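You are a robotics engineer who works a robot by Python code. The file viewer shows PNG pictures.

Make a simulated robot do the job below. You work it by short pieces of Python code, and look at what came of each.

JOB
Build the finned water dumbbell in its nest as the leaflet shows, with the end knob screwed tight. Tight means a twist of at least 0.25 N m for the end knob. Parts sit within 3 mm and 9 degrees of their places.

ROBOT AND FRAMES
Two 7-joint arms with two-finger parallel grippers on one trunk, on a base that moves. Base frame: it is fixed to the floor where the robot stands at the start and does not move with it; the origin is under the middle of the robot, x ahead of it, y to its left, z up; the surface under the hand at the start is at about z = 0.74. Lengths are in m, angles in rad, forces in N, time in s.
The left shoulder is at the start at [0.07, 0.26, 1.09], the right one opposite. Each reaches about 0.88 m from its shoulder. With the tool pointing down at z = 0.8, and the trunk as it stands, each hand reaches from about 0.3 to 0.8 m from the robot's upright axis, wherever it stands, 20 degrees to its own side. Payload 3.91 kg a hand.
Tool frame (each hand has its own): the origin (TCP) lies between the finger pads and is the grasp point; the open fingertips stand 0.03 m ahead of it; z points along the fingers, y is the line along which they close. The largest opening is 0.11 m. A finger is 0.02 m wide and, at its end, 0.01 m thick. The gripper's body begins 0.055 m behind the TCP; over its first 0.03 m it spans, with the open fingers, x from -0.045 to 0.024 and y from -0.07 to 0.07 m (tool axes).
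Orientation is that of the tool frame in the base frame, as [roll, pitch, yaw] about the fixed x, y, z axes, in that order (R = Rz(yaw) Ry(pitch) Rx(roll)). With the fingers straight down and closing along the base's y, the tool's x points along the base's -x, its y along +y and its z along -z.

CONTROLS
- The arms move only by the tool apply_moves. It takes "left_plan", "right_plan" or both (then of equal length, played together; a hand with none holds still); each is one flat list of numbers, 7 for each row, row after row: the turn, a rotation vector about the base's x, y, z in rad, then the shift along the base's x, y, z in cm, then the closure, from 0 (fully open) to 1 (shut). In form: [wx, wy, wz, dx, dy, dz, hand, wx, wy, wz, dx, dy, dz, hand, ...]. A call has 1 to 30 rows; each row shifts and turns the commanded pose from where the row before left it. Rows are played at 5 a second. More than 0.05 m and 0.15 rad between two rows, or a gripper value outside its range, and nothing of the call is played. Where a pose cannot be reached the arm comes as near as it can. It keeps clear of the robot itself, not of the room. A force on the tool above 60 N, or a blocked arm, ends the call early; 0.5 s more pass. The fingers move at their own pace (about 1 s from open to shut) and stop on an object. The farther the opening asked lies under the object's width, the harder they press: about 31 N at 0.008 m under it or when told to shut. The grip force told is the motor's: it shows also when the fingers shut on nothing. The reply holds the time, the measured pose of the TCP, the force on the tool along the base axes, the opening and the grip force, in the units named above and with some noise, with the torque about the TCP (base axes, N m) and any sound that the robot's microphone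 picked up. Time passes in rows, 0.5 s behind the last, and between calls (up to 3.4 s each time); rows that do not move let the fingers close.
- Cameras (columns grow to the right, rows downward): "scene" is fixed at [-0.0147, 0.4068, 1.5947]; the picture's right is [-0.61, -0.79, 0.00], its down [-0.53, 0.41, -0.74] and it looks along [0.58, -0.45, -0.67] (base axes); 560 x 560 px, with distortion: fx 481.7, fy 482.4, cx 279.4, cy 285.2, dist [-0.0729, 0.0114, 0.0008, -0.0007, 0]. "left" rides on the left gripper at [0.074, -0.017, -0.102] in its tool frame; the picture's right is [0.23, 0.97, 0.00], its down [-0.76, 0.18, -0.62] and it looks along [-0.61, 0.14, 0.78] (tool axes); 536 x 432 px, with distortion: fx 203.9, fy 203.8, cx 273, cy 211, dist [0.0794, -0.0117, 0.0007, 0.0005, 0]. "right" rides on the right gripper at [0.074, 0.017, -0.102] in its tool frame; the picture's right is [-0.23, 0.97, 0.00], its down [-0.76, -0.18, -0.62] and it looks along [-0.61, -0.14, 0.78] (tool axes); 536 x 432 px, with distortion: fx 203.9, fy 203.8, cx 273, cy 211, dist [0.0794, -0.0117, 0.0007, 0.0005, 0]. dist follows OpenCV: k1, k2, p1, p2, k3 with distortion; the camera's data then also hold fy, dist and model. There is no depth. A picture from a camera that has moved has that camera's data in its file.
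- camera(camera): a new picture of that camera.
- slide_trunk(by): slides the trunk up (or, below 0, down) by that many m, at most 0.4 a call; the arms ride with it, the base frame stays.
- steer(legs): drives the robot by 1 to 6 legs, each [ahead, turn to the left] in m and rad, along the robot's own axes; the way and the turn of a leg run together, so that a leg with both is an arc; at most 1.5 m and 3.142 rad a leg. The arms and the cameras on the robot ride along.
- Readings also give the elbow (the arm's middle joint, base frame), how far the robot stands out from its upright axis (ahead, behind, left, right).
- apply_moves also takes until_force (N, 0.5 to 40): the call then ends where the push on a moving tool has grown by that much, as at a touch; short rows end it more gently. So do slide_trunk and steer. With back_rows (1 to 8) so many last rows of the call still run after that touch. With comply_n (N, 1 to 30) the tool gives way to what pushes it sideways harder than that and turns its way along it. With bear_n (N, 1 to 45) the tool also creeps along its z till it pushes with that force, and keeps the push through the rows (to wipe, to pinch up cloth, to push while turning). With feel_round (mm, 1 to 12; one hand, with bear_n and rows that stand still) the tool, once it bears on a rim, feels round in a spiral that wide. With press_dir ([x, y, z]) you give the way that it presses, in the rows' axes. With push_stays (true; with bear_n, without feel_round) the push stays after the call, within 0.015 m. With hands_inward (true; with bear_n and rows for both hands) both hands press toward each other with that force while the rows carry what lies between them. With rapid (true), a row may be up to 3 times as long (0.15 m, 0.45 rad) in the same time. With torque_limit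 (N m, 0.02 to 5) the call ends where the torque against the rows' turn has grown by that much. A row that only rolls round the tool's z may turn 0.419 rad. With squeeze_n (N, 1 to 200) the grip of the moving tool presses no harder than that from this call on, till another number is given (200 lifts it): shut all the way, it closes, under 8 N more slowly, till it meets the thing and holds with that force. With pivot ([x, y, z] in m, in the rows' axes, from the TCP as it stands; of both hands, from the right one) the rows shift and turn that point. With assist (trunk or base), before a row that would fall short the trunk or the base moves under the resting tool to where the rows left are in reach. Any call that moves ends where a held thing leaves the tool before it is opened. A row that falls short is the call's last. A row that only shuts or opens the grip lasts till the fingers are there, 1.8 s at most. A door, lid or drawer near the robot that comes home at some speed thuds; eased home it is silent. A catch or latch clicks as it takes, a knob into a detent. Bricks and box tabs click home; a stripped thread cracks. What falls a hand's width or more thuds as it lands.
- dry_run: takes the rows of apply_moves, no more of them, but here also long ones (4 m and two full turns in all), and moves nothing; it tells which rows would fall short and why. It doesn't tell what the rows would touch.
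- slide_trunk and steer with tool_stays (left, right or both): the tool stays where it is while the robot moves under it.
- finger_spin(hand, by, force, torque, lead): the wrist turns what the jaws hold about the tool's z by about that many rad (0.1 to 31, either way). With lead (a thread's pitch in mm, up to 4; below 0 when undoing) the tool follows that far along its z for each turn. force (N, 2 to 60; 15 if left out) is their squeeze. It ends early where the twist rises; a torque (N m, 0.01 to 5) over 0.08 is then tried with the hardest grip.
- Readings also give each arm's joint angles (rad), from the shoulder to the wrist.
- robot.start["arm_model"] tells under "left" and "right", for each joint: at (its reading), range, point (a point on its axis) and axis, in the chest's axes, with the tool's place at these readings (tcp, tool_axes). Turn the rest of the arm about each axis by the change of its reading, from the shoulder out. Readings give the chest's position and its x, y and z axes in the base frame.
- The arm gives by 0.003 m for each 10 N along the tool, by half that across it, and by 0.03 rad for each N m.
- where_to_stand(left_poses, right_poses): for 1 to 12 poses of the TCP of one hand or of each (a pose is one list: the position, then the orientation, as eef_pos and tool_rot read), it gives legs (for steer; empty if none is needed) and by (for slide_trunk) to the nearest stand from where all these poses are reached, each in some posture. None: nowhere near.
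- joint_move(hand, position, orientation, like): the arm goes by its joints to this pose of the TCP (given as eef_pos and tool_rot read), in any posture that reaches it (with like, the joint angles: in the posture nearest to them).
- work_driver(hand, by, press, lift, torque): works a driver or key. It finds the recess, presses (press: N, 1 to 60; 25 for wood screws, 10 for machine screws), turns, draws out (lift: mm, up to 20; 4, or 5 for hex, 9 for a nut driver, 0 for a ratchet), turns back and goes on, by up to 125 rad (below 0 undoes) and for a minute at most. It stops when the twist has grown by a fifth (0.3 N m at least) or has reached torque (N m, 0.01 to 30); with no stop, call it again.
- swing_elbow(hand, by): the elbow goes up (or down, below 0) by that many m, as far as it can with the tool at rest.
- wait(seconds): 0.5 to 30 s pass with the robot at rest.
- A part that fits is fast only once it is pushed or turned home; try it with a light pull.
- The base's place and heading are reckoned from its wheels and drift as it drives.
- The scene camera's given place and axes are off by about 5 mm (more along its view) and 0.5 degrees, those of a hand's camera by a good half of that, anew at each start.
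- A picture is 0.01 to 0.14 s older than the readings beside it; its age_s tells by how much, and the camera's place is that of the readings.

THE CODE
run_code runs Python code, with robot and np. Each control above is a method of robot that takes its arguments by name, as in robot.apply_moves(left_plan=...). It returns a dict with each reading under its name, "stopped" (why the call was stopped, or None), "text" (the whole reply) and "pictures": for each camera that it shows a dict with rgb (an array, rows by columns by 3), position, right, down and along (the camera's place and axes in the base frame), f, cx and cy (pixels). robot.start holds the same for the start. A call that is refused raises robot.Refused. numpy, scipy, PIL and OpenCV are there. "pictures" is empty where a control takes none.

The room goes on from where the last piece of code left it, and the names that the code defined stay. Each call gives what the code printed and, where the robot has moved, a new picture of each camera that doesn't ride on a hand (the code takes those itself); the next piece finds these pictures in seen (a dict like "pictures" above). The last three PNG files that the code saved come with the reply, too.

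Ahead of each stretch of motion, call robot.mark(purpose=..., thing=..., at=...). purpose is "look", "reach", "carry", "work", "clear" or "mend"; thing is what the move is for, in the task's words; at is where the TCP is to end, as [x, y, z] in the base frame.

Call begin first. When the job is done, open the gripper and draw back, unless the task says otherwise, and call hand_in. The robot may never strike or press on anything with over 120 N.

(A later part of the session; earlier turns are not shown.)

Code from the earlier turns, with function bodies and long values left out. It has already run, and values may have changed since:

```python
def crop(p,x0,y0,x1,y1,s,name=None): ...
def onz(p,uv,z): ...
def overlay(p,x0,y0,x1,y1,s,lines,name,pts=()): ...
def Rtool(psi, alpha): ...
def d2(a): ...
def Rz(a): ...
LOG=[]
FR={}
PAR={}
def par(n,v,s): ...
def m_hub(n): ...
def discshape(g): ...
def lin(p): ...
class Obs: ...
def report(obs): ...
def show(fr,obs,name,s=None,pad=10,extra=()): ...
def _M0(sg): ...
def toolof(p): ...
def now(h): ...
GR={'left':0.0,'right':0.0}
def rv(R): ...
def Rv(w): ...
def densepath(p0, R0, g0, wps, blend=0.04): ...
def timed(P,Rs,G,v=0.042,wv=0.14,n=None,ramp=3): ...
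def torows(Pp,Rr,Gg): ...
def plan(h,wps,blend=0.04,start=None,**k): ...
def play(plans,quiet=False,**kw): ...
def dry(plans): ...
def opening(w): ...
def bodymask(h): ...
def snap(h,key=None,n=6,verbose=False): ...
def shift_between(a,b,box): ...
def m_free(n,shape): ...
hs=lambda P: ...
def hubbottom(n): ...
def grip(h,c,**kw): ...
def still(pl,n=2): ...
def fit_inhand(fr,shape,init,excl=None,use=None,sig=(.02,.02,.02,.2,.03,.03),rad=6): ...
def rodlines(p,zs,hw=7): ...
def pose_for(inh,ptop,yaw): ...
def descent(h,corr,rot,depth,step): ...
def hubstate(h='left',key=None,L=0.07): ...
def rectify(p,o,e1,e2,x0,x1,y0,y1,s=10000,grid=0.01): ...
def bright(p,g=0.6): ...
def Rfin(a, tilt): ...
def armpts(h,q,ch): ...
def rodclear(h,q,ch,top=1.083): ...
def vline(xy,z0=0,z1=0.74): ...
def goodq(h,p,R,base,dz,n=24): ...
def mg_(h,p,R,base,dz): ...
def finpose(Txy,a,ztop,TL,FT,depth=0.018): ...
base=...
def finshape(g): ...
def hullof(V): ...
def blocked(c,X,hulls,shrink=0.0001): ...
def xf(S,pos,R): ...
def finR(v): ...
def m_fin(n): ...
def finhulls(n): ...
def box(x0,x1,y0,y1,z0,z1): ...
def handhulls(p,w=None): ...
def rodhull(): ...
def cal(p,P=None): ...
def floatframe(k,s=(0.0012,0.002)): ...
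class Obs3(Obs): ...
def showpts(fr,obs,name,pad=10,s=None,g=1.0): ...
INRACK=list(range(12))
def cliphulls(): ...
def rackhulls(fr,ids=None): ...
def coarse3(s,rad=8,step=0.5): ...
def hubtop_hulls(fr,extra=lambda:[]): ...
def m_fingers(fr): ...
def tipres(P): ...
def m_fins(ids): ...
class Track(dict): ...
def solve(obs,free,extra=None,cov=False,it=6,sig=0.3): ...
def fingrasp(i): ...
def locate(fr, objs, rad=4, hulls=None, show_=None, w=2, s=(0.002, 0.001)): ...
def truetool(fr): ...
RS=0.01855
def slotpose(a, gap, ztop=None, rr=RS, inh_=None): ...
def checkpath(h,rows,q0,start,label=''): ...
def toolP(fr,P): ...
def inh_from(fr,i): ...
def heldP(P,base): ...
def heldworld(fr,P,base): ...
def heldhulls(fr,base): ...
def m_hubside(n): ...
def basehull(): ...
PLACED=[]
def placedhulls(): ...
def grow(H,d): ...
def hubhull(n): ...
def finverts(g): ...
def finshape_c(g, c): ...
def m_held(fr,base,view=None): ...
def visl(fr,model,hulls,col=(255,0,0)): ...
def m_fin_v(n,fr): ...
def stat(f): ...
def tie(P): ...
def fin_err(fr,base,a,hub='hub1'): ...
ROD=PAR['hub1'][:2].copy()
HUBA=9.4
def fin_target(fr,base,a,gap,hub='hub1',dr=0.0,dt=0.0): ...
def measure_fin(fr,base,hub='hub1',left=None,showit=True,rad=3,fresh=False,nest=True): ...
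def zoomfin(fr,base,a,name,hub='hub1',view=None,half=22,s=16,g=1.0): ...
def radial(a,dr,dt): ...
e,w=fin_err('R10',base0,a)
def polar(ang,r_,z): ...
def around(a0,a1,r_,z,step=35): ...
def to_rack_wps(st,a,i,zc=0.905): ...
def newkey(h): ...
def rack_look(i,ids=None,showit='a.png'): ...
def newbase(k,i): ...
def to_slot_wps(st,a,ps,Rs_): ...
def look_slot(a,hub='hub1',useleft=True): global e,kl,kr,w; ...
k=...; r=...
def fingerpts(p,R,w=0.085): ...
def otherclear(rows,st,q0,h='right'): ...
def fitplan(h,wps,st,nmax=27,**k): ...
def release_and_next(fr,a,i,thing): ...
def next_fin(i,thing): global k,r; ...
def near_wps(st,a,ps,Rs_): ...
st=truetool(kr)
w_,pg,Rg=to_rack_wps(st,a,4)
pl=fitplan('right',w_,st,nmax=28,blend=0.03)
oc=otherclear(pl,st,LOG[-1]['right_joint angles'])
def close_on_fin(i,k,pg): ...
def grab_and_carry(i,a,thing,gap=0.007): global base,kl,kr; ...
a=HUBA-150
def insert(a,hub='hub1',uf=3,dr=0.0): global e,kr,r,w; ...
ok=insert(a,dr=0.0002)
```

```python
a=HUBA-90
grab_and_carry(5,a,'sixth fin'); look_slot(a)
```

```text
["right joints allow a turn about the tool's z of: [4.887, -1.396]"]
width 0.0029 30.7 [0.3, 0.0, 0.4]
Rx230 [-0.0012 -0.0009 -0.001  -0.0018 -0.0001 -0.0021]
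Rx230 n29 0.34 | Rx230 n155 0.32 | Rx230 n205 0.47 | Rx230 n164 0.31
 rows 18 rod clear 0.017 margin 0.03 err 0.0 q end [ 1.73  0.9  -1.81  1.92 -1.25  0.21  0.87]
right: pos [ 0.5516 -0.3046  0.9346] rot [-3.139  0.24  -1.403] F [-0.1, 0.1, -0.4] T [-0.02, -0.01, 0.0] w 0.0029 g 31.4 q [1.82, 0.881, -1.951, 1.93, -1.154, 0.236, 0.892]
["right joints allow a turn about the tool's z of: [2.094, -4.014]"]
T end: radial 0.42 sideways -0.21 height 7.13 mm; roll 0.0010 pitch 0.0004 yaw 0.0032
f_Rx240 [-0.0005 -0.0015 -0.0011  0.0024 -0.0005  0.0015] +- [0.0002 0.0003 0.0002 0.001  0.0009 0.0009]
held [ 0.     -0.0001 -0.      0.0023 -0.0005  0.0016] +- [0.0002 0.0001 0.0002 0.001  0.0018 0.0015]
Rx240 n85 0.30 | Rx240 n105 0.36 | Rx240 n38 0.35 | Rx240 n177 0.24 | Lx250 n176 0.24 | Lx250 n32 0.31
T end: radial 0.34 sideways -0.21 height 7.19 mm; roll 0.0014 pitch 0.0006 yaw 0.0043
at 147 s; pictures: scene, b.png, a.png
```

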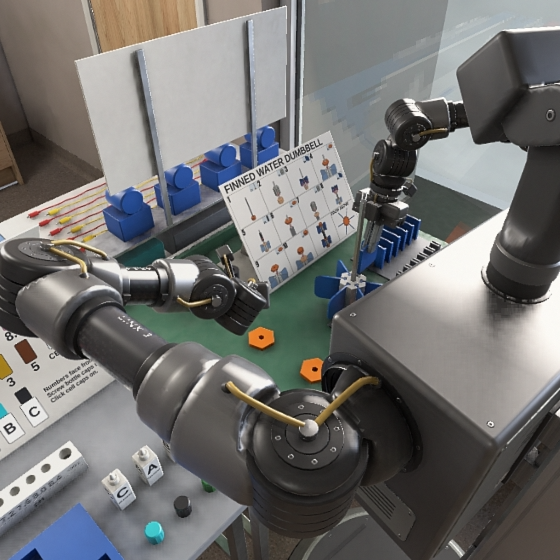

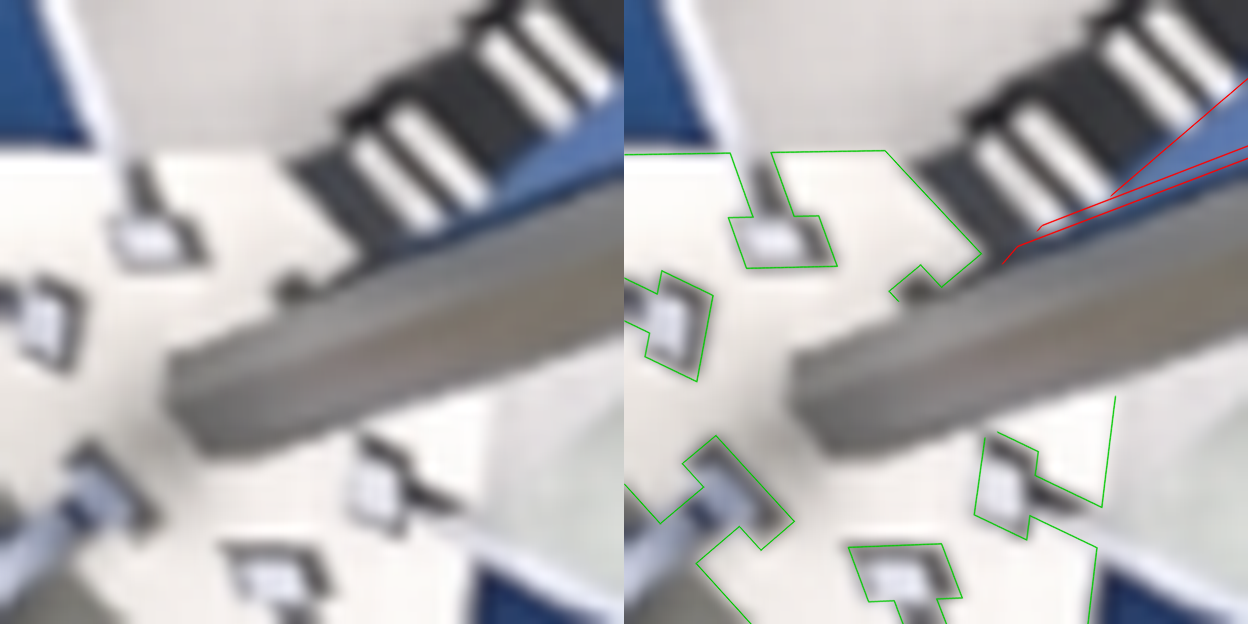

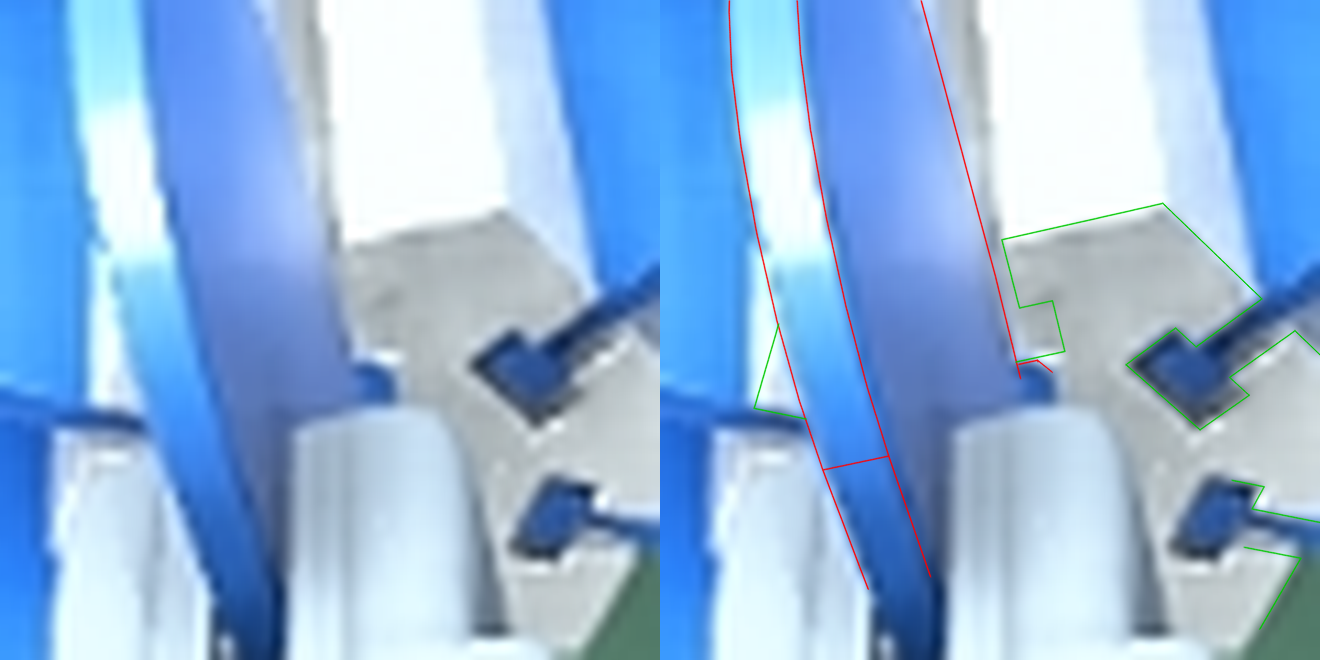

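```python
ok=insert(a,dr=-0.0002); print(ok)
crop(snap('left'),360,100,536,250,5,'b.png')
```

```text
right: pos [ 0.5519 -0.304   0.8576] rot [ 3.141  0.242 -1.412] F [-0.9, 0.1, -0.1] T [0.04, 0.02, 0.0] w 0.0029 g 31.4 q [1.672, 0.853, -2.009, 1.862, -1.026, 0.124, 0.834]
STOPPED stopped in row 26 (right hand): the force on the tool changed by as much as was asked; the commanded pose now lies on the row's line, as far along as the tool got
["right joints allow a turn about the tool's z of: [2.094, -3.84]", "stopped in row 26 (right hand): the force on the tool changed by as much as was asked; the commanded pose now lies on the row's line, as far along as the tool got"]
T end: radial -0.65 sideways 0.24 height -69.58 mm; roll 0.0003 pitch -0.0014 yaw -0.0075
True
at 153 s; pictures: scene, b.png
```

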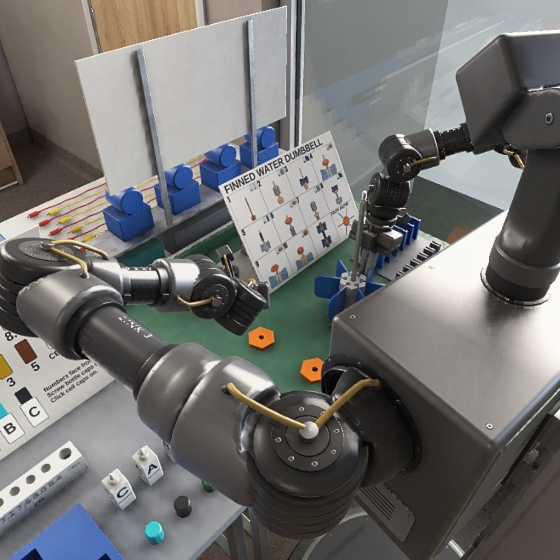

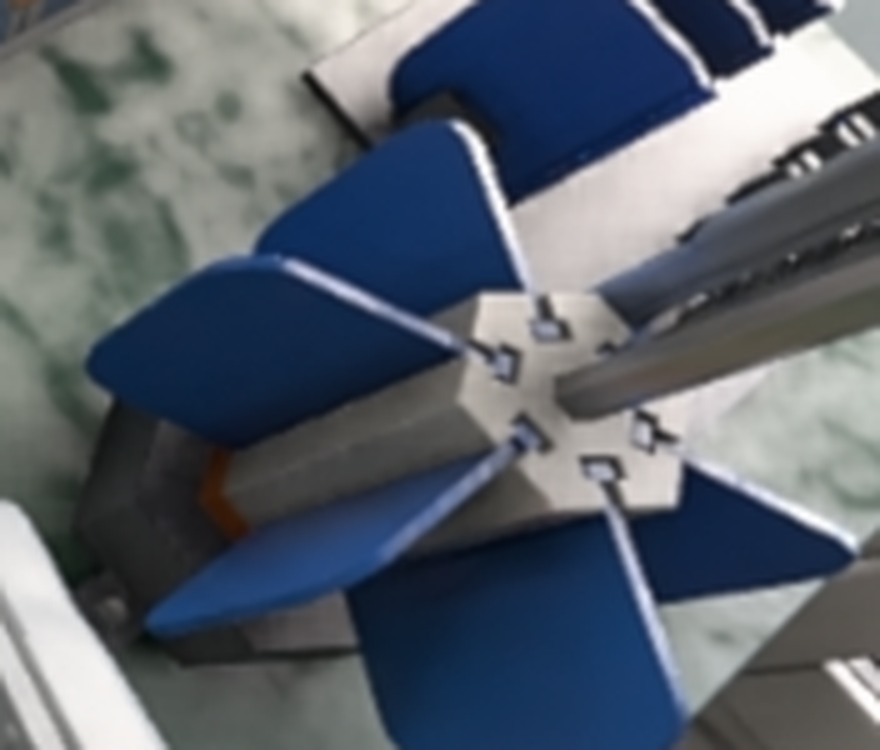

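```python
ZH2=PAR['hub1'][2]+0.01+0.12+0.01+0.07
def finpose2(Txy,a,ztop,tl,ft,inside,depth=0.0175):
    R=Rtool(a+180,tl) if inside else Rtool(a,-tl)   # tl>0: leaning outward, away from the T
    F=np.r_[np.array(Txy)+ft*d2(a),ztop-depth]; return F-0.03*R[:,2],R
B7=(0.07,0,0)
for dz in (0.10,0.16):
  print('trunk',dz)
  for inside,tl in ((0,14),(0,5),(1,0),(1,-10),(1,-18)):
    s=' '.join(f'f{i}:{min(mg_("right",*finpose2(PAR[f"fin{i}"][:2],9,z,tl,0.029,inside),B7,dz) for z in (0.812,0.90)):.2f}' for i in range(6,12))
    s+=' | '+' '.join(f'{a_:.0f}:{min(mg_("right",*finpose2(ROD+RS*d2(a_),a_,z,tl,0.029,inside),B7,dz) for z in (ZH2,ZH2+0.09)):.2f}' for a_ in (-140.6,-80.6,-20.6,39.4,99.4,159.4))
    print('  inside' if inside else '  outside',tl,s.replace('-1.00','--'))
```

```text
trunk 0.1
  outside 14 f6:0.30 f7:0.26 f8:0.27 f9:0.19 f10:0.07 f11:-- | -141:-- -81:0.29 -21:0.31 39:0.30 99:0.19 159:--
  outside 5 f6:0.33 f7:0.34 f8:0.36 f9:0.35 f10:0.34 f11:0.33 | -141:-- -81:0.24 -21:0.29 39:0.30 99:0.17 159:--
  inside 0 f6:0.36 f7:0.40 f8:0.36 f9:0.40 f10:0.41 f11:0.39 | -141:0.05 -81:0.22 -21:0.10 39:0.32 99:0.17 159:0.03
  inside -10 f6:0.48 f7:0.50 f8:0.51 f9:0.51 f10:0.51 f11:0.53 | -141:0.15 -81:0.16 -21:0.21 39:0.21 99:0.18 159:0.15
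  inside -18 f6:0.60 f7:0.61 f8:0.61 f9:0.64 f10:0.65 f11:0.60 | -141:0.25 -81:0.15 -21:0.11 39:0.12 99:0.20 159:0.26
trunk 0.16
  outside 14 f6:0.35 f7:0.31 f8:0.32 f9:-- f10:-- f11:-- | -141:-- -81:0.28 -21:0.32 39:0.33 99:0.18 159:--
  outside 5 f6:0.43 f7:0.39 f8:0.41 f9:0.43 f10:0.40 f11:-- | -141:-- -81:0.23 -21:0.35 39:0.36 99:0.17 159:--
  inside 0 f6:0.48 f7:0.48 f8:0.49 f9:0.47 f10:0.48 f11:0.29 | -141:0.04 -81:0.21 -21:0.07 39:0.33 99:0.16 159:--
  inside -10 f6:0.57 f7:0.59 f8:0.59 f9:0.61 f10:0.60 f11:0.63 | -141:0.14 -81:0.18 -21:0.21 39:0.20 99:0.17 159:0.14
  inside -18 f6:0.68 f7:0.65 f8:0.75 f9:0.74 f10:0.76 f11:0.75 | -141:0.24 -81:0.16 -21:0.11 39:0.12 99:0.19 159:0.25
at 153 s; pictures: none, as the robot has not moved
```

```python
st=truetool(kr); w_,pg,Rg=to_rack_wps(st,a,6); w_=w_[:-2]+[(pg+[0,0,0.06],Rg,None)]
GR['right']=opening(0.018); plR=fitplan('right',w_,st,blend=0.03); checkpath('right',plR,LOG[-1]['right_joint angles'],st)
def discgrasp(n,psi):
    return np.r_[PAR[n][:2]-0.017*d2(psi),PAR['zt'][0]+0.0252+0.0015],Rtool(psi,55)
psiD=np.degrees(PAR['dA'][2])-60; gD,RD=discgrasp('dA',psiD)
stL=now('left'); plL=plan('left',[(gD+[0,0,0.02],RD,opening(0.078))],start=stL,n=len(plR)); checkpath('left',plL,LOG[-1]['left_joint angles'],stL)
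print(dry({'right':plR,'left':plL}))
robot.mark(purpose='clear',thing='sixth fin',at=list(pg+[0,0,0.06]))
grip('right',opening(0.018),quiet=True); PLACED.append((a,PAR['hub1'][2]))
robot.mark(purpose='reach',thing='first cap disc',at=list(gD))
r=play({'right':still(plR),'left':still(plL)})
ds=lambda P:discshape(P['discg'])
def look_obj(h,shape,init,sig=(.02,.02,.02,.2,.004,.004),rad=8,hulls=None):
    k=newkey(h); snap(h,k); par('tmp',init,np.array(sig))
    o=Obs3(k,m_free('tmp',shape),hulls or (lambda:handhulls(FR[k])),thr=8,w=2); o.coarse(rad)
    for i in range(3): solve([o],['tmp'],it=4); o.assoc(1.5 if i<2 else 1.0)
    solve([o],['tmp'],cov=True); report([o]); x=PAR['tmp'].copy(); pt,Rt=toolof(FR[k]); Ro=Rv(np.r_[x[4:6],0])@Rz(x[3])
    overlay(cal(FR[k]),170,70,400,260,5,visl(k,o.model,handhulls(FR[k])),'a.png')
    return k,x,(Rt.T@(x[:3]-pt),Rt.T@Ro)
kl,x,inh=look_obj('left',ds,[*PAR['dA'][:2],0.7485,np.radians(psiD),0,0]); print(toolof(FR[kl])[0],np.degrees(x[3]))
```

```text
rows 16 rod clear 0.018 margin 0.06 err 0.0 q end [ 1.82  0.5  -2.5   1.15 -1.13  0.63 -1.13]
 rows 16 rod clear 0.186 margin 0.27 err 0.0 q end [ 1.34  0.2  -2.3   1.81  0.18 -1.   -1.33]
every row is in reach
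["right joints allow a turn about the tool's z of: [2.094, -3.84]"]
right: pos [ 0.6377 -0.4275  0.8852] rot [-3.141  0.238  0.163] F [0.4, 1.0, -0.4] T [-0.03, 0.0, 0.0] w 0.0178 g 0.1 q [1.794, 0.531, -2.405, 1.141, -1.213, 0.564, -1.182]
left: pos [ 0.5918 -0.0169  0.7864] rot [ 3.14  -0.953 -0.573] F [-1.3, 0.0, -0.1] T [0.02, 0.0, 0.02] w 0.078 g 0.0 q [1.265, 0.251, -2.175, 1.815, 0.143, -1.007, -1.433]
["left joints allow a turn about the tool's z of: [1.92, -4.712]", "right joints allow a turn about the tool's z of: [4.189, -1.92]"]
tmp [ 0.6053 -0.0257  0.7478 -0.5781  0.001   0.0007] +- [0.0001 0.0001 0.0003 0.0032 0.0034 0.0034]
Lx270 n196 0.11
[ 0.5911 -0.0163  0.7849] -33.125464277989366
at 157 s; pictures: scene, a.png
```

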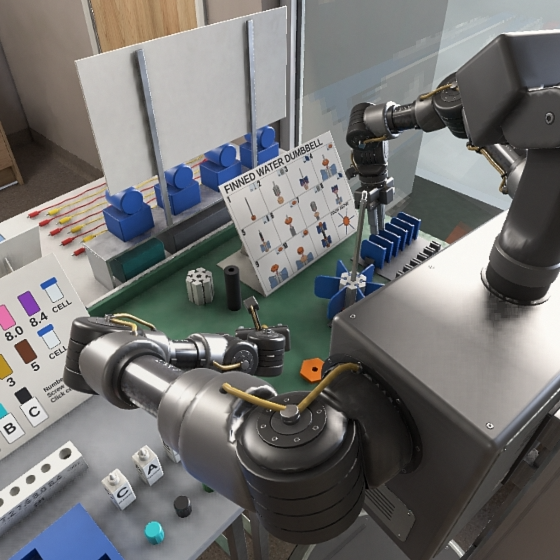

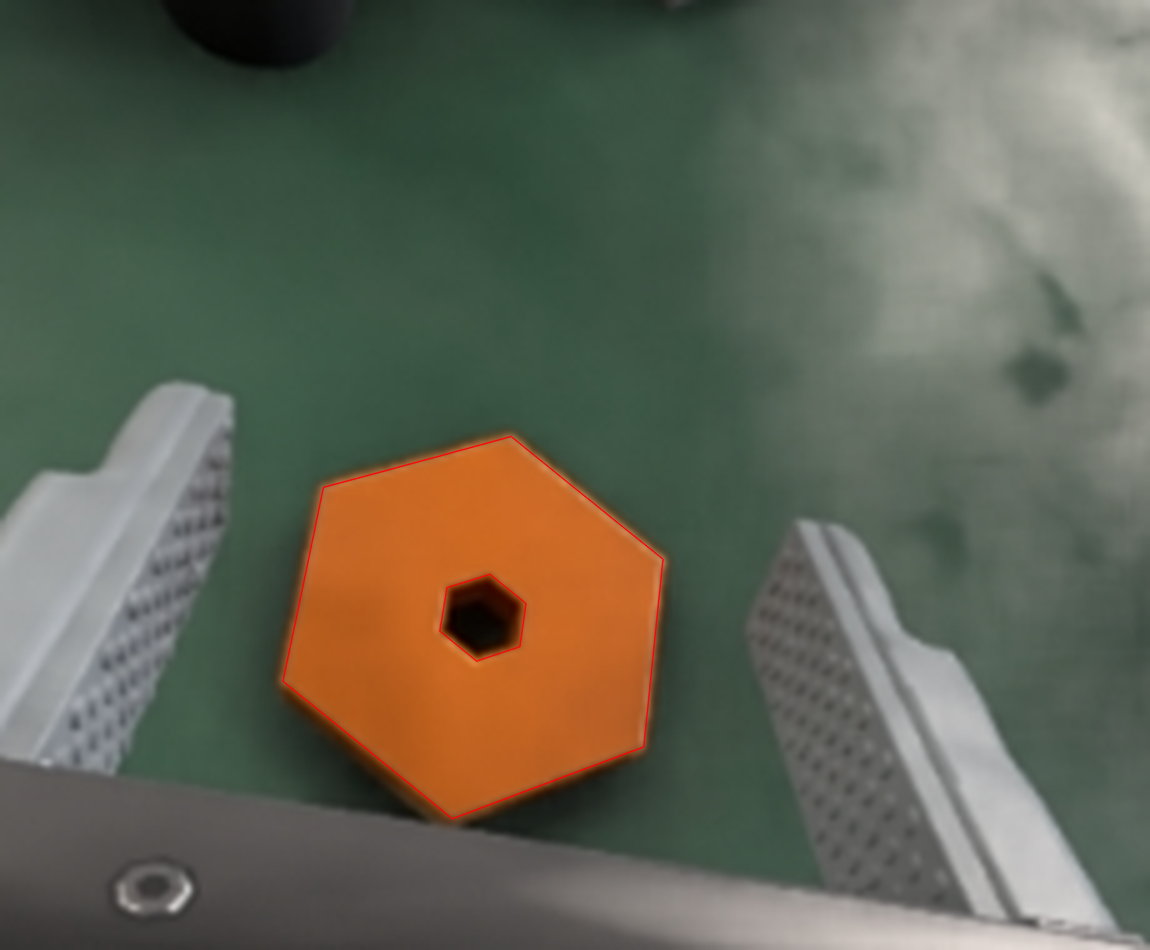

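```python
def grab_disc(kl,x):
    global r
    st=toolof(FR[kl]); psi=np.degrees(x[3]); g=np.r_[x[:2]-0.017*d2(psi),x[2]-0.010+0.0252+0.0012]; Rg_=Rtool(psi,55); dz=st[0][2]-g[2]
    pl=np.vstack([descent('left',g-st[0],rv(Rg_@st[1].T),dz-0.005,0.005),descent('left',[0,0,0],[0,0,0],0.005,0.0017)])
    r=play({'left':pl},until_force=2.5)
    if r['stopped']: r=play({'left':np.array([[0,0,0,0,0,0.1,GR['left']]])})
    r=grip('left',1.0)
    return look_obj('left',ds,x)
kl,x,inh=grab_disc(kl,x); print(inh[0])
```

```text
left: pos [ 0.592  -0.0166  0.7646] rot [ 3.138 -0.962 -0.58 ] F [-2.5, 1.2, 3.3] T [0.12, -0.13, 0.07] w 0.078 g 0.0 q [1.199, 0.255, -2.175, 1.758, 0.243, -0.963, -1.546]
["left joints allow a turn about the tool's z of: [1.92, -4.712]"]
left: pos [ 0.5922 -0.0165  0.7646] rot [ 3.141 -0.961 -0.583] F [0.3, 0.7, 0.4] T [-0.03, -0.01, 0.0] w 0.0568 g 31.0 q [1.199, 0.255, -2.175, 1.758, 0.243, -0.965, -1.546]
["left joints allow a turn about the tool's z of: [1.92, -4.712]"]
tmp [ 0.605  -0.0253  0.7485 -0.5787  0.0003  0.0002] +- [0.0001 0.0001 0.0002 0.0032 0.0031 0.0036]
Lx280 n149 0.11
[-0.0036  0.0001  0.0234]
at 160 s; pictures: scene, a.png
```

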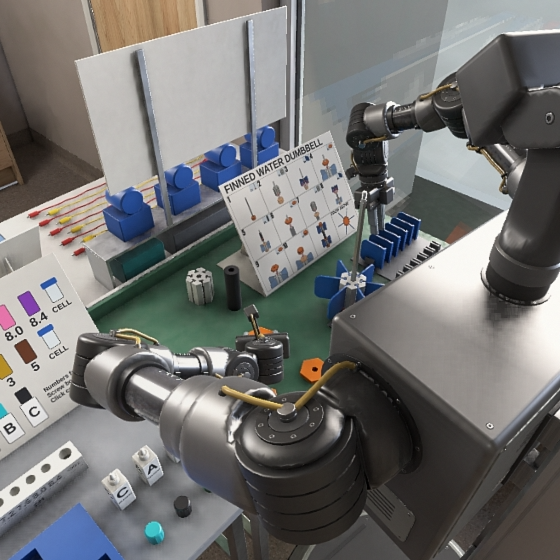

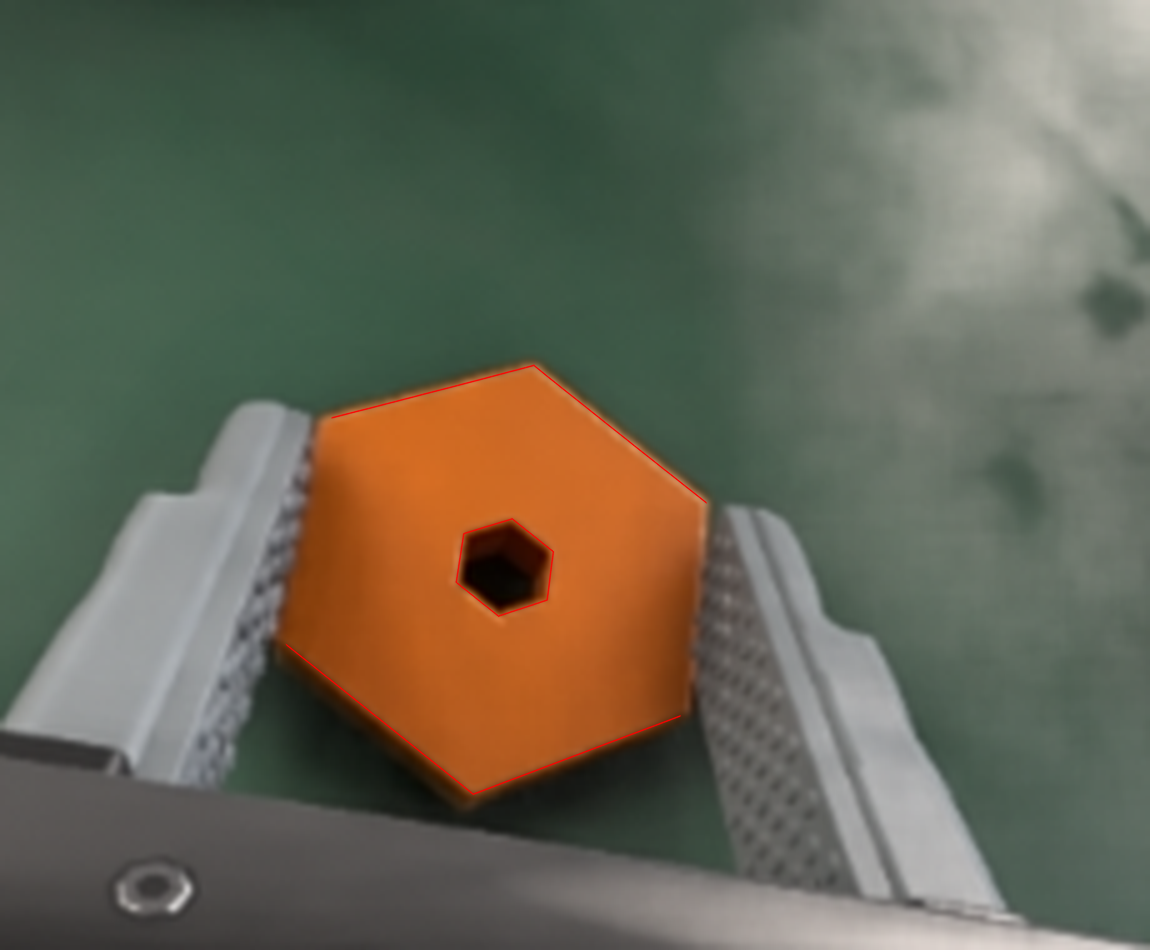

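```python
from PIL import Image
ps=snap('scene','S_a'); pl_=snap('left','L_a'); pr_=snap('right','R_a')
Image.fromarray(ps['rgb']).resize((1120,1120),Image.LANCZOS).save('a.png')
Image.fromarray(pl_['rgb']).resize((1072,864),Image.LANCZOS).save('b.png')
Image.fromarray(pr_['rgb']).resize((1072,864),Image.LANCZOS).save('c.png')
print(LOG[-1]['text'])
print(inh, GR)
```

```text
clock: 160.2
left_eef_pos: [0.5922, -0.0165, 0.7646]
left_tool_rot: [3.141, -0.961, -0.583]
left_contact_force: [0.3, 0.7, 0.4]
left_mean force: [-0.34, 0.32, 0.73]
left_torque: [-0.03, -0.01, 0.0]
left_width: 0.0568
left_finger_force: 31.0
left_joint angles: [1.199, 0.255, -2.175, 1.758, 0.243, -0.965, -1.546]
left_elbow: [0.481, 0.3304, 1.0378]
right_eef_pos: [0.6376, -0.4273, 0.8853]
right_tool_rot: [-3.141, 0.238, 0.163]
right_contact_force: [0.8, 0.2, 0.0]
right_mean force: [-0.22, -0.04, -0.15]
right_torque: [0.01, 0.0, 0.0]
right_width: 0.0178
right_finger_force: 0.0
right_joint angles: [1.794, 0.531, -2.405, 1.141, -1.213, 0.564, -1.182]
right_elbow: [0.4763, -0.4354, 1.2407]
left joints allow a turn about the tool's z of: [1.92, -4.712]
trunk travel left (down, up): [-0.699, 0.241]
robot x, y, heading: [0.0716, -0.0, 0.004]
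stands out: [0.694, 0.284, 0.403, 0.514]
chest position: [0.0708, 0.0003, 1.1895]
chest axes: [[1.0, 0.0, -0.0001], [0.0, 1.0, 0.0001], [0.0001, -0.0001, 1.0]]
(array([-0.0036,  0.0001,  0.0234]), array([[ 0.5722,  0.    ,  0.8201],
       [-0.0023, -1.    ,  0.0016],
       [ 0.8201, -0.0028, -0.5722]])) {'left': 1.0, 'right': 0.8363636363636364}
at 160 s; pictures: a.png, b.png, c.png
```

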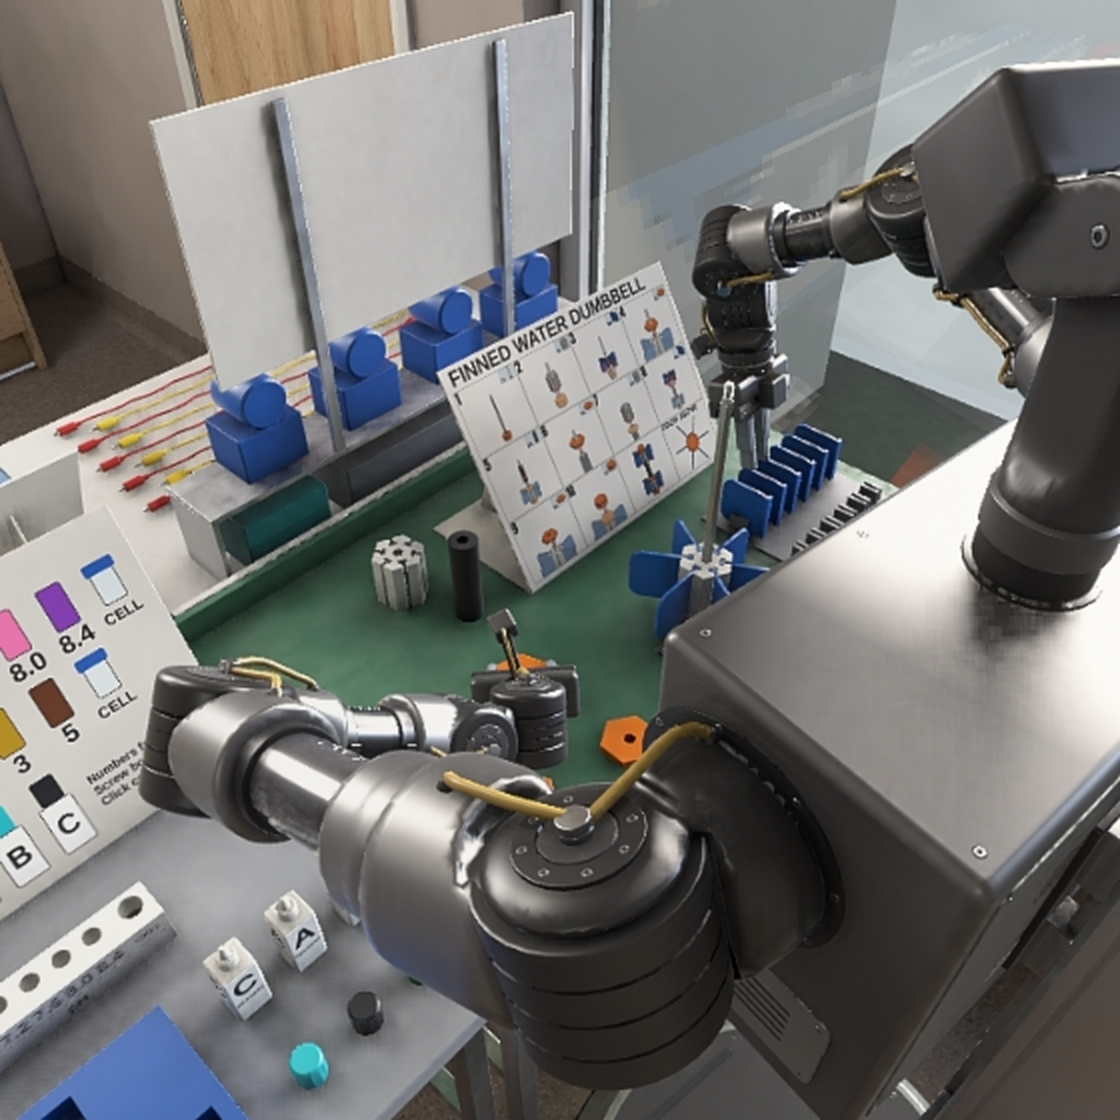

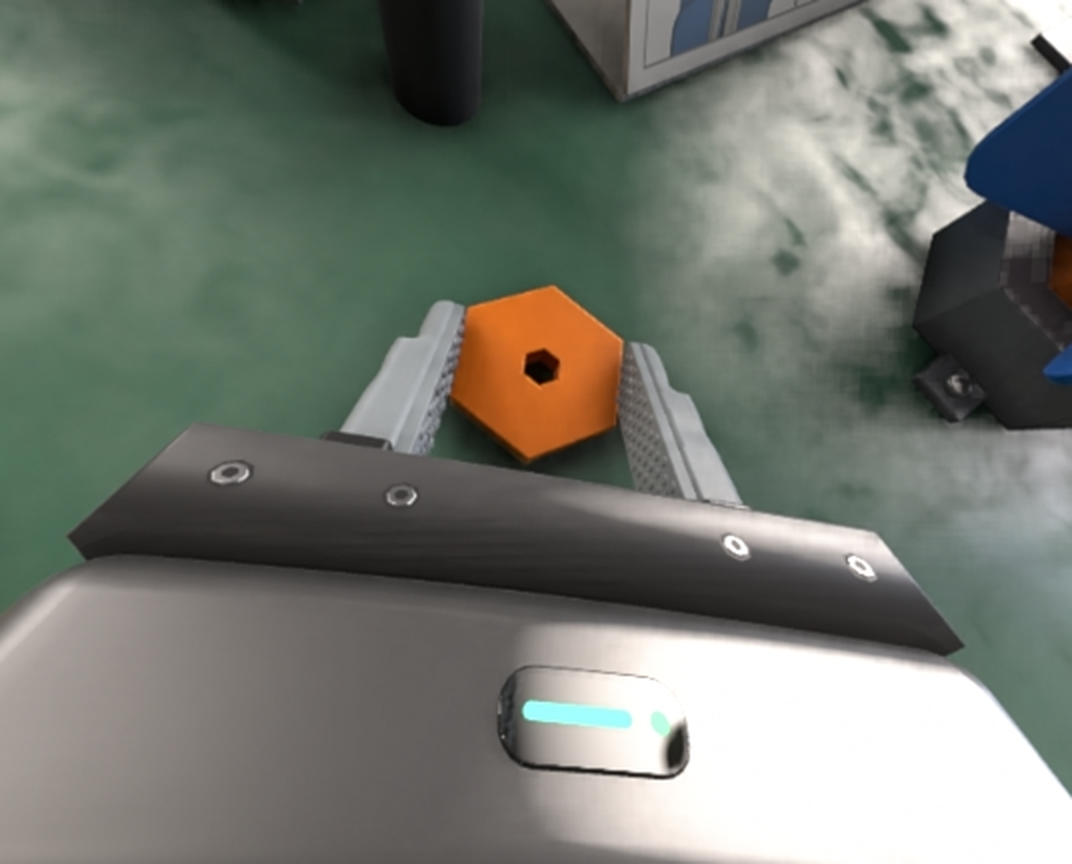

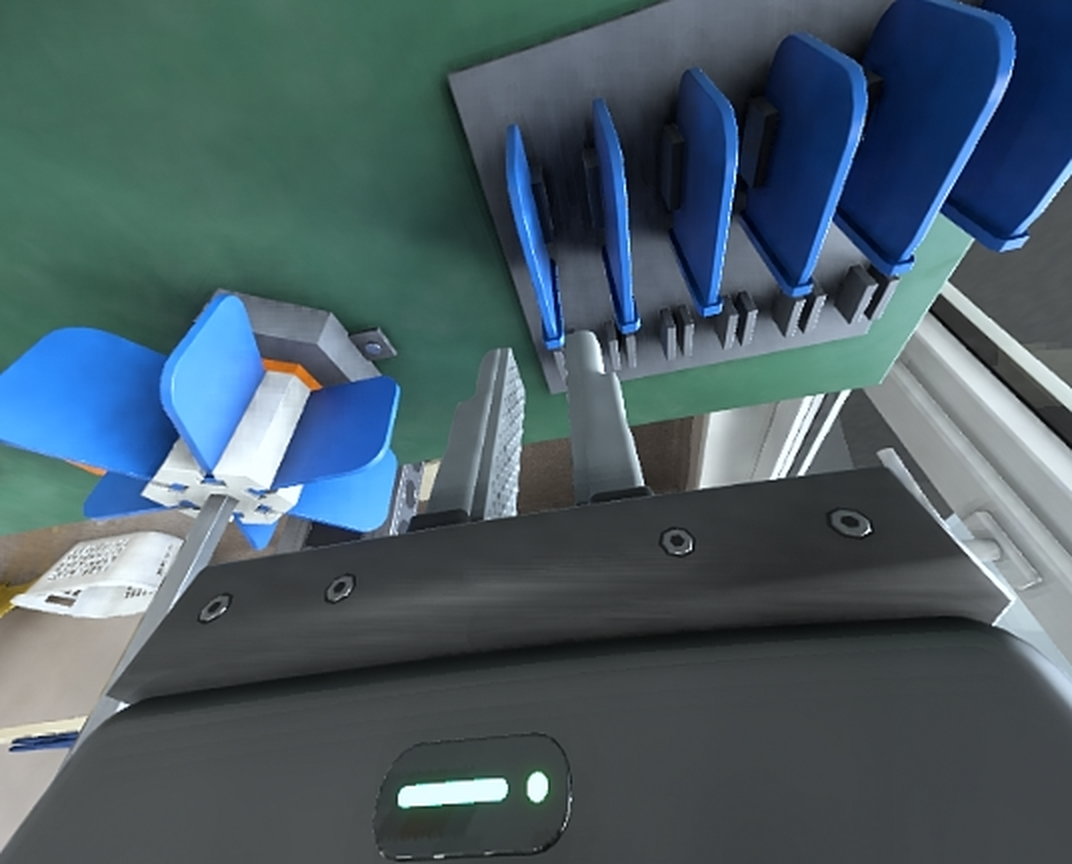

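```python
st=now('left'); YAW=HUBA-60
TIPZ=1.082
pA,RA=pose_for(inh,np.r_[ROD-0.058*d2(YAW),TIPZ+0.010+0.008],YAW)
wps=[(st[0]+[0,0,0.04],st[1],None),(pA+np.r_[-0.03*d2(YAW),-0.01],RA,None),(pA,RA,None)]
pl=still(plan('left',wps,blend=0.035,start=st,v=0.035,ramp=4),2)
print(len(pl),pA); print(dry({'left':pl}))
checkpath('left',pl,LOG[-1]['left_joint angles'],st)
robot.mark(purpose='carry',thing='cap disc',at=[float(v) for v in pose_for(inh,np.r_[ROD,0.857],YAW)[0]])
r=play({'left':pl})
kl=newkey('left'); p=hubstate('left',kl,L=0.01)
overlay(cal(p),170,70,400,260,5,[],'a.png',pts=[(np.r_[ROD,TIPZ][None],(255,0,0))])
crop(p,0,0,536,432,2,'b.png')
```

```text
17 [ 0.495  -0.1924  1.1163]
every row is in reach
 rows 17 rod clear 0.13 margin 0.03 err 0.0 q end [ 1.74 -0.17 -1.33  1.96 -1.38 -0.68 -0.4 ]
left: pos [ 0.4963 -0.1942  1.1179] rot [-3.137 -0.965 -0.896] F [-0.8, 0.5, -0.4] T [0.01, -0.02, 0.0] w 0.0567 g 30.7 q [1.916, -0.154, -1.503, 1.977, -1.147, -0.602, -0.347]
["left joints allow a turn about the tool's z of: [2.793, -3.316]"]
top [ 0.5049 -0.2064  1.1017] bottom [ 0.5049 -0.2063  1.0917] axis [-0.0038 -0.0021  1.    ] yaw -51.02
at 164 s; pictures: scene, a.png, b.png
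```

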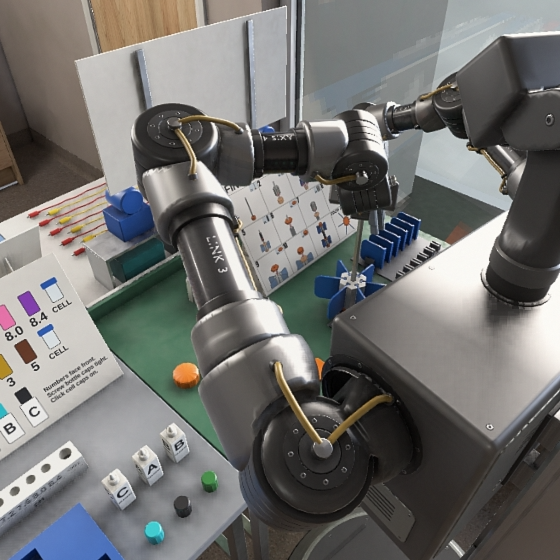

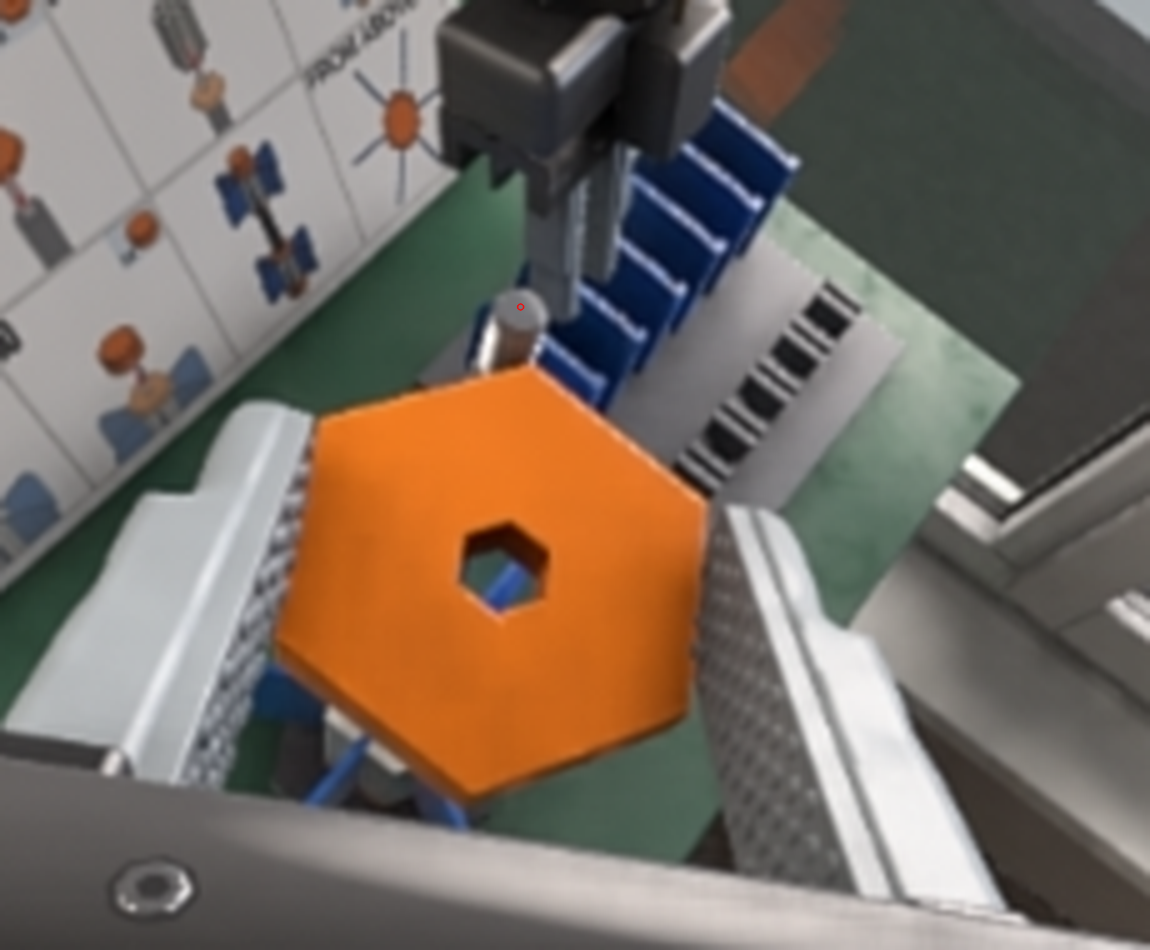

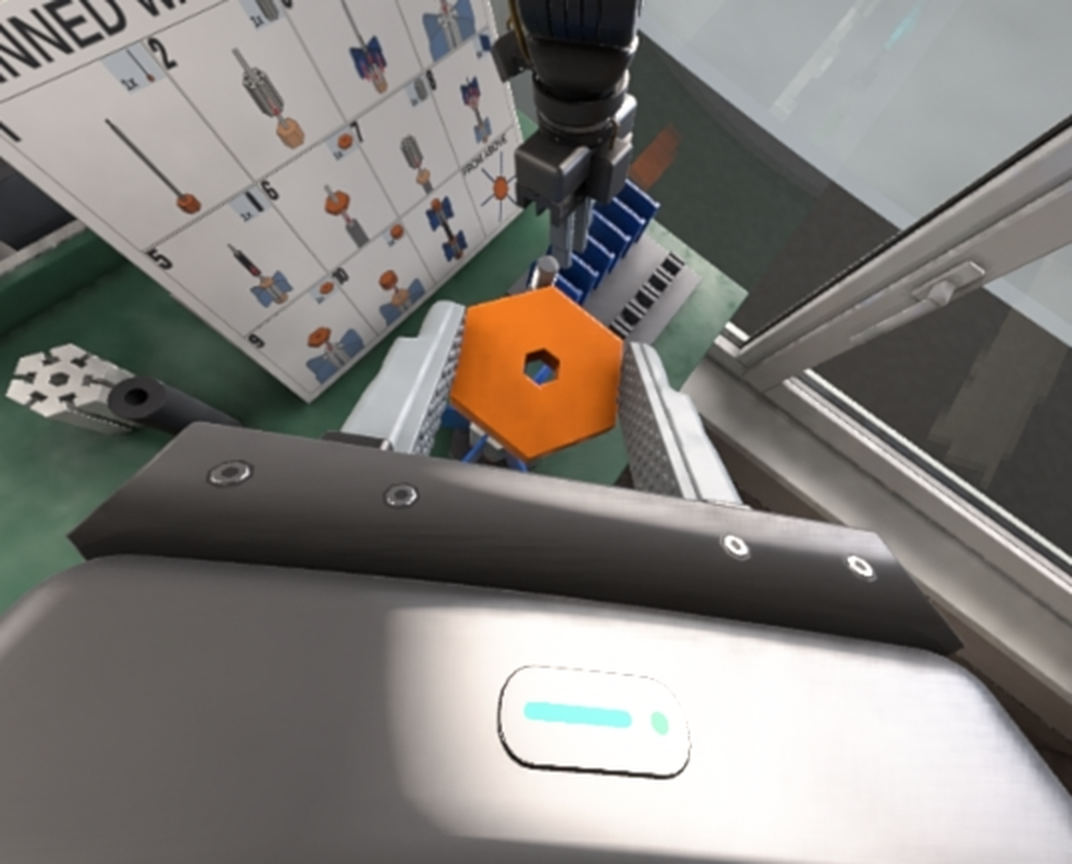

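```python
uv=np.array([519/5-0.5+170,308/5-0.5+70]); print(onz(cal(p),uv[None],TIPZ))
kA=kl; uvA=uv
st=toolof(FR[kl]); tipxy=onz(cal(p),uv[None],TIPZ)[0][:2]
pB,RB=pose_for(inh,np.r_[tipxy,TIPZ+0.010+0.004],YAW)
pl=still(plan('left',[(pB+[0,0,0.004],RB,None),(pB,RB,None)],blend=0.008,start=st,v=0.02),2); print(len(pl))
r=play({'left':pl})
kl=newkey('left'); p=hubstate('left',kl,L=0.01)
overlay(cal(p),240,155,300,215,16,[],'a.png',pts=[(np.r_[tipxy,TIPZ][None],(255,0,0))])
```

```text
[[ 0.5424 -0.2502  1.082 ]]
8
left: pos [ 0.534  -0.237   1.1124] rot [ 3.135 -0.96  -0.875] F [0.5, -0.6, -0.1] T [-0.01, -0.01, 0.02] w 0.0567 g 31.2 q [1.862, -0.213, -1.525, 1.737, -1.03, -0.569, -0.562]
["left joints allow a turn about the tool's z of: [2.618, -3.665]"]
top [ 0.5429 -0.2498  1.096 ] bottom [ 0.5429 -0.2498  1.086 ] axis [0.0025 0.0009 1.    ] yaw -50.35
at 165 s; pictures: scene, a.png
```

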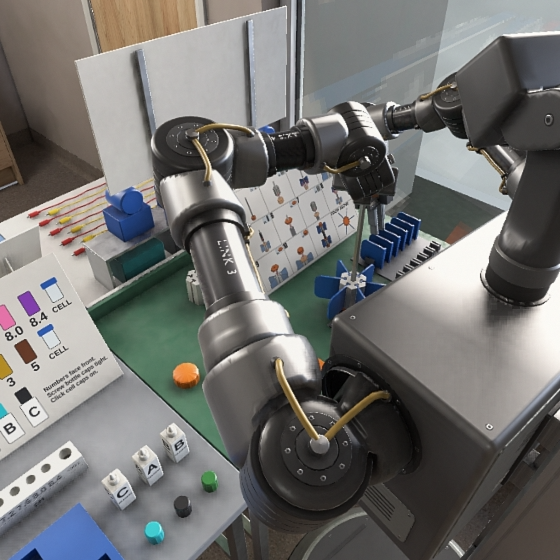

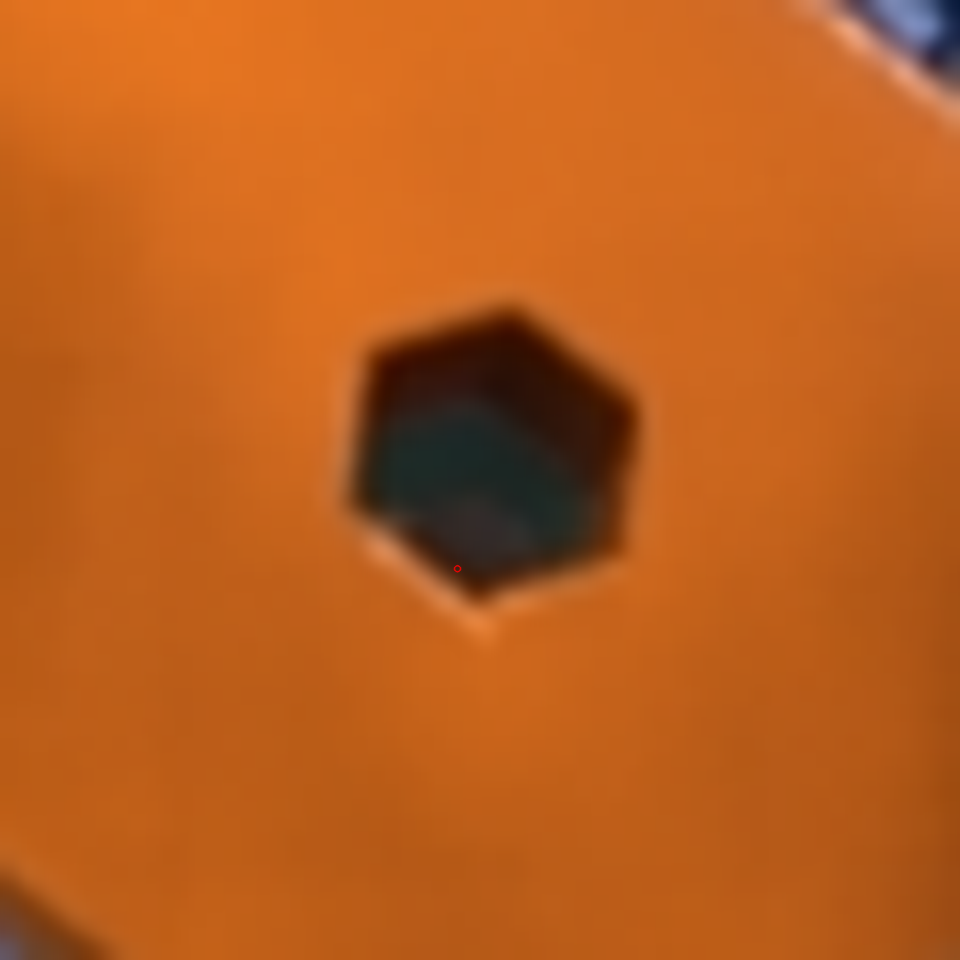

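```python
pt,Rt=toolof(p); c=pt+Rt@inh[0]; Ro=Rt@inh[1]
corr=np.r_[tipxy-c[:2],0]; rot=rv(Rz(np.radians(YAW))@Ro.T); print(corr,rot)
r=play({'left':descent('left',corr,rot*0.7,0.046,0.002)},until_force=3)
kl=newkey('left'); p=hubstate('left',kl,L=0.01)
crop(p,220,125,320,225,9,'a.png')
```

```text
[-0.0005 -0.0004  0.    ] [ 0.0009 -0.0025 -0.0044]
left: pos [ 0.5325 -0.2375  1.0669] rot [ 3.133 -0.96  -0.875] F [-0.3, 1.0, 1.4] T [0.0, 0.01, 0.0] w 0.0567 g 30.8 q [1.775, -0.218, -1.599, 1.749, -0.965, -0.656, -0.606]
["left joints allow a turn about the tool's z of: [2.094, -3.84]"]
top [ 0.5437 -0.25    1.0495] bottom [ 0.5437 -0.25    1.0395] axis [0.0031 0.0007 1.    ] yaw -50.35
at 170 s; pictures: scene, a.png
```

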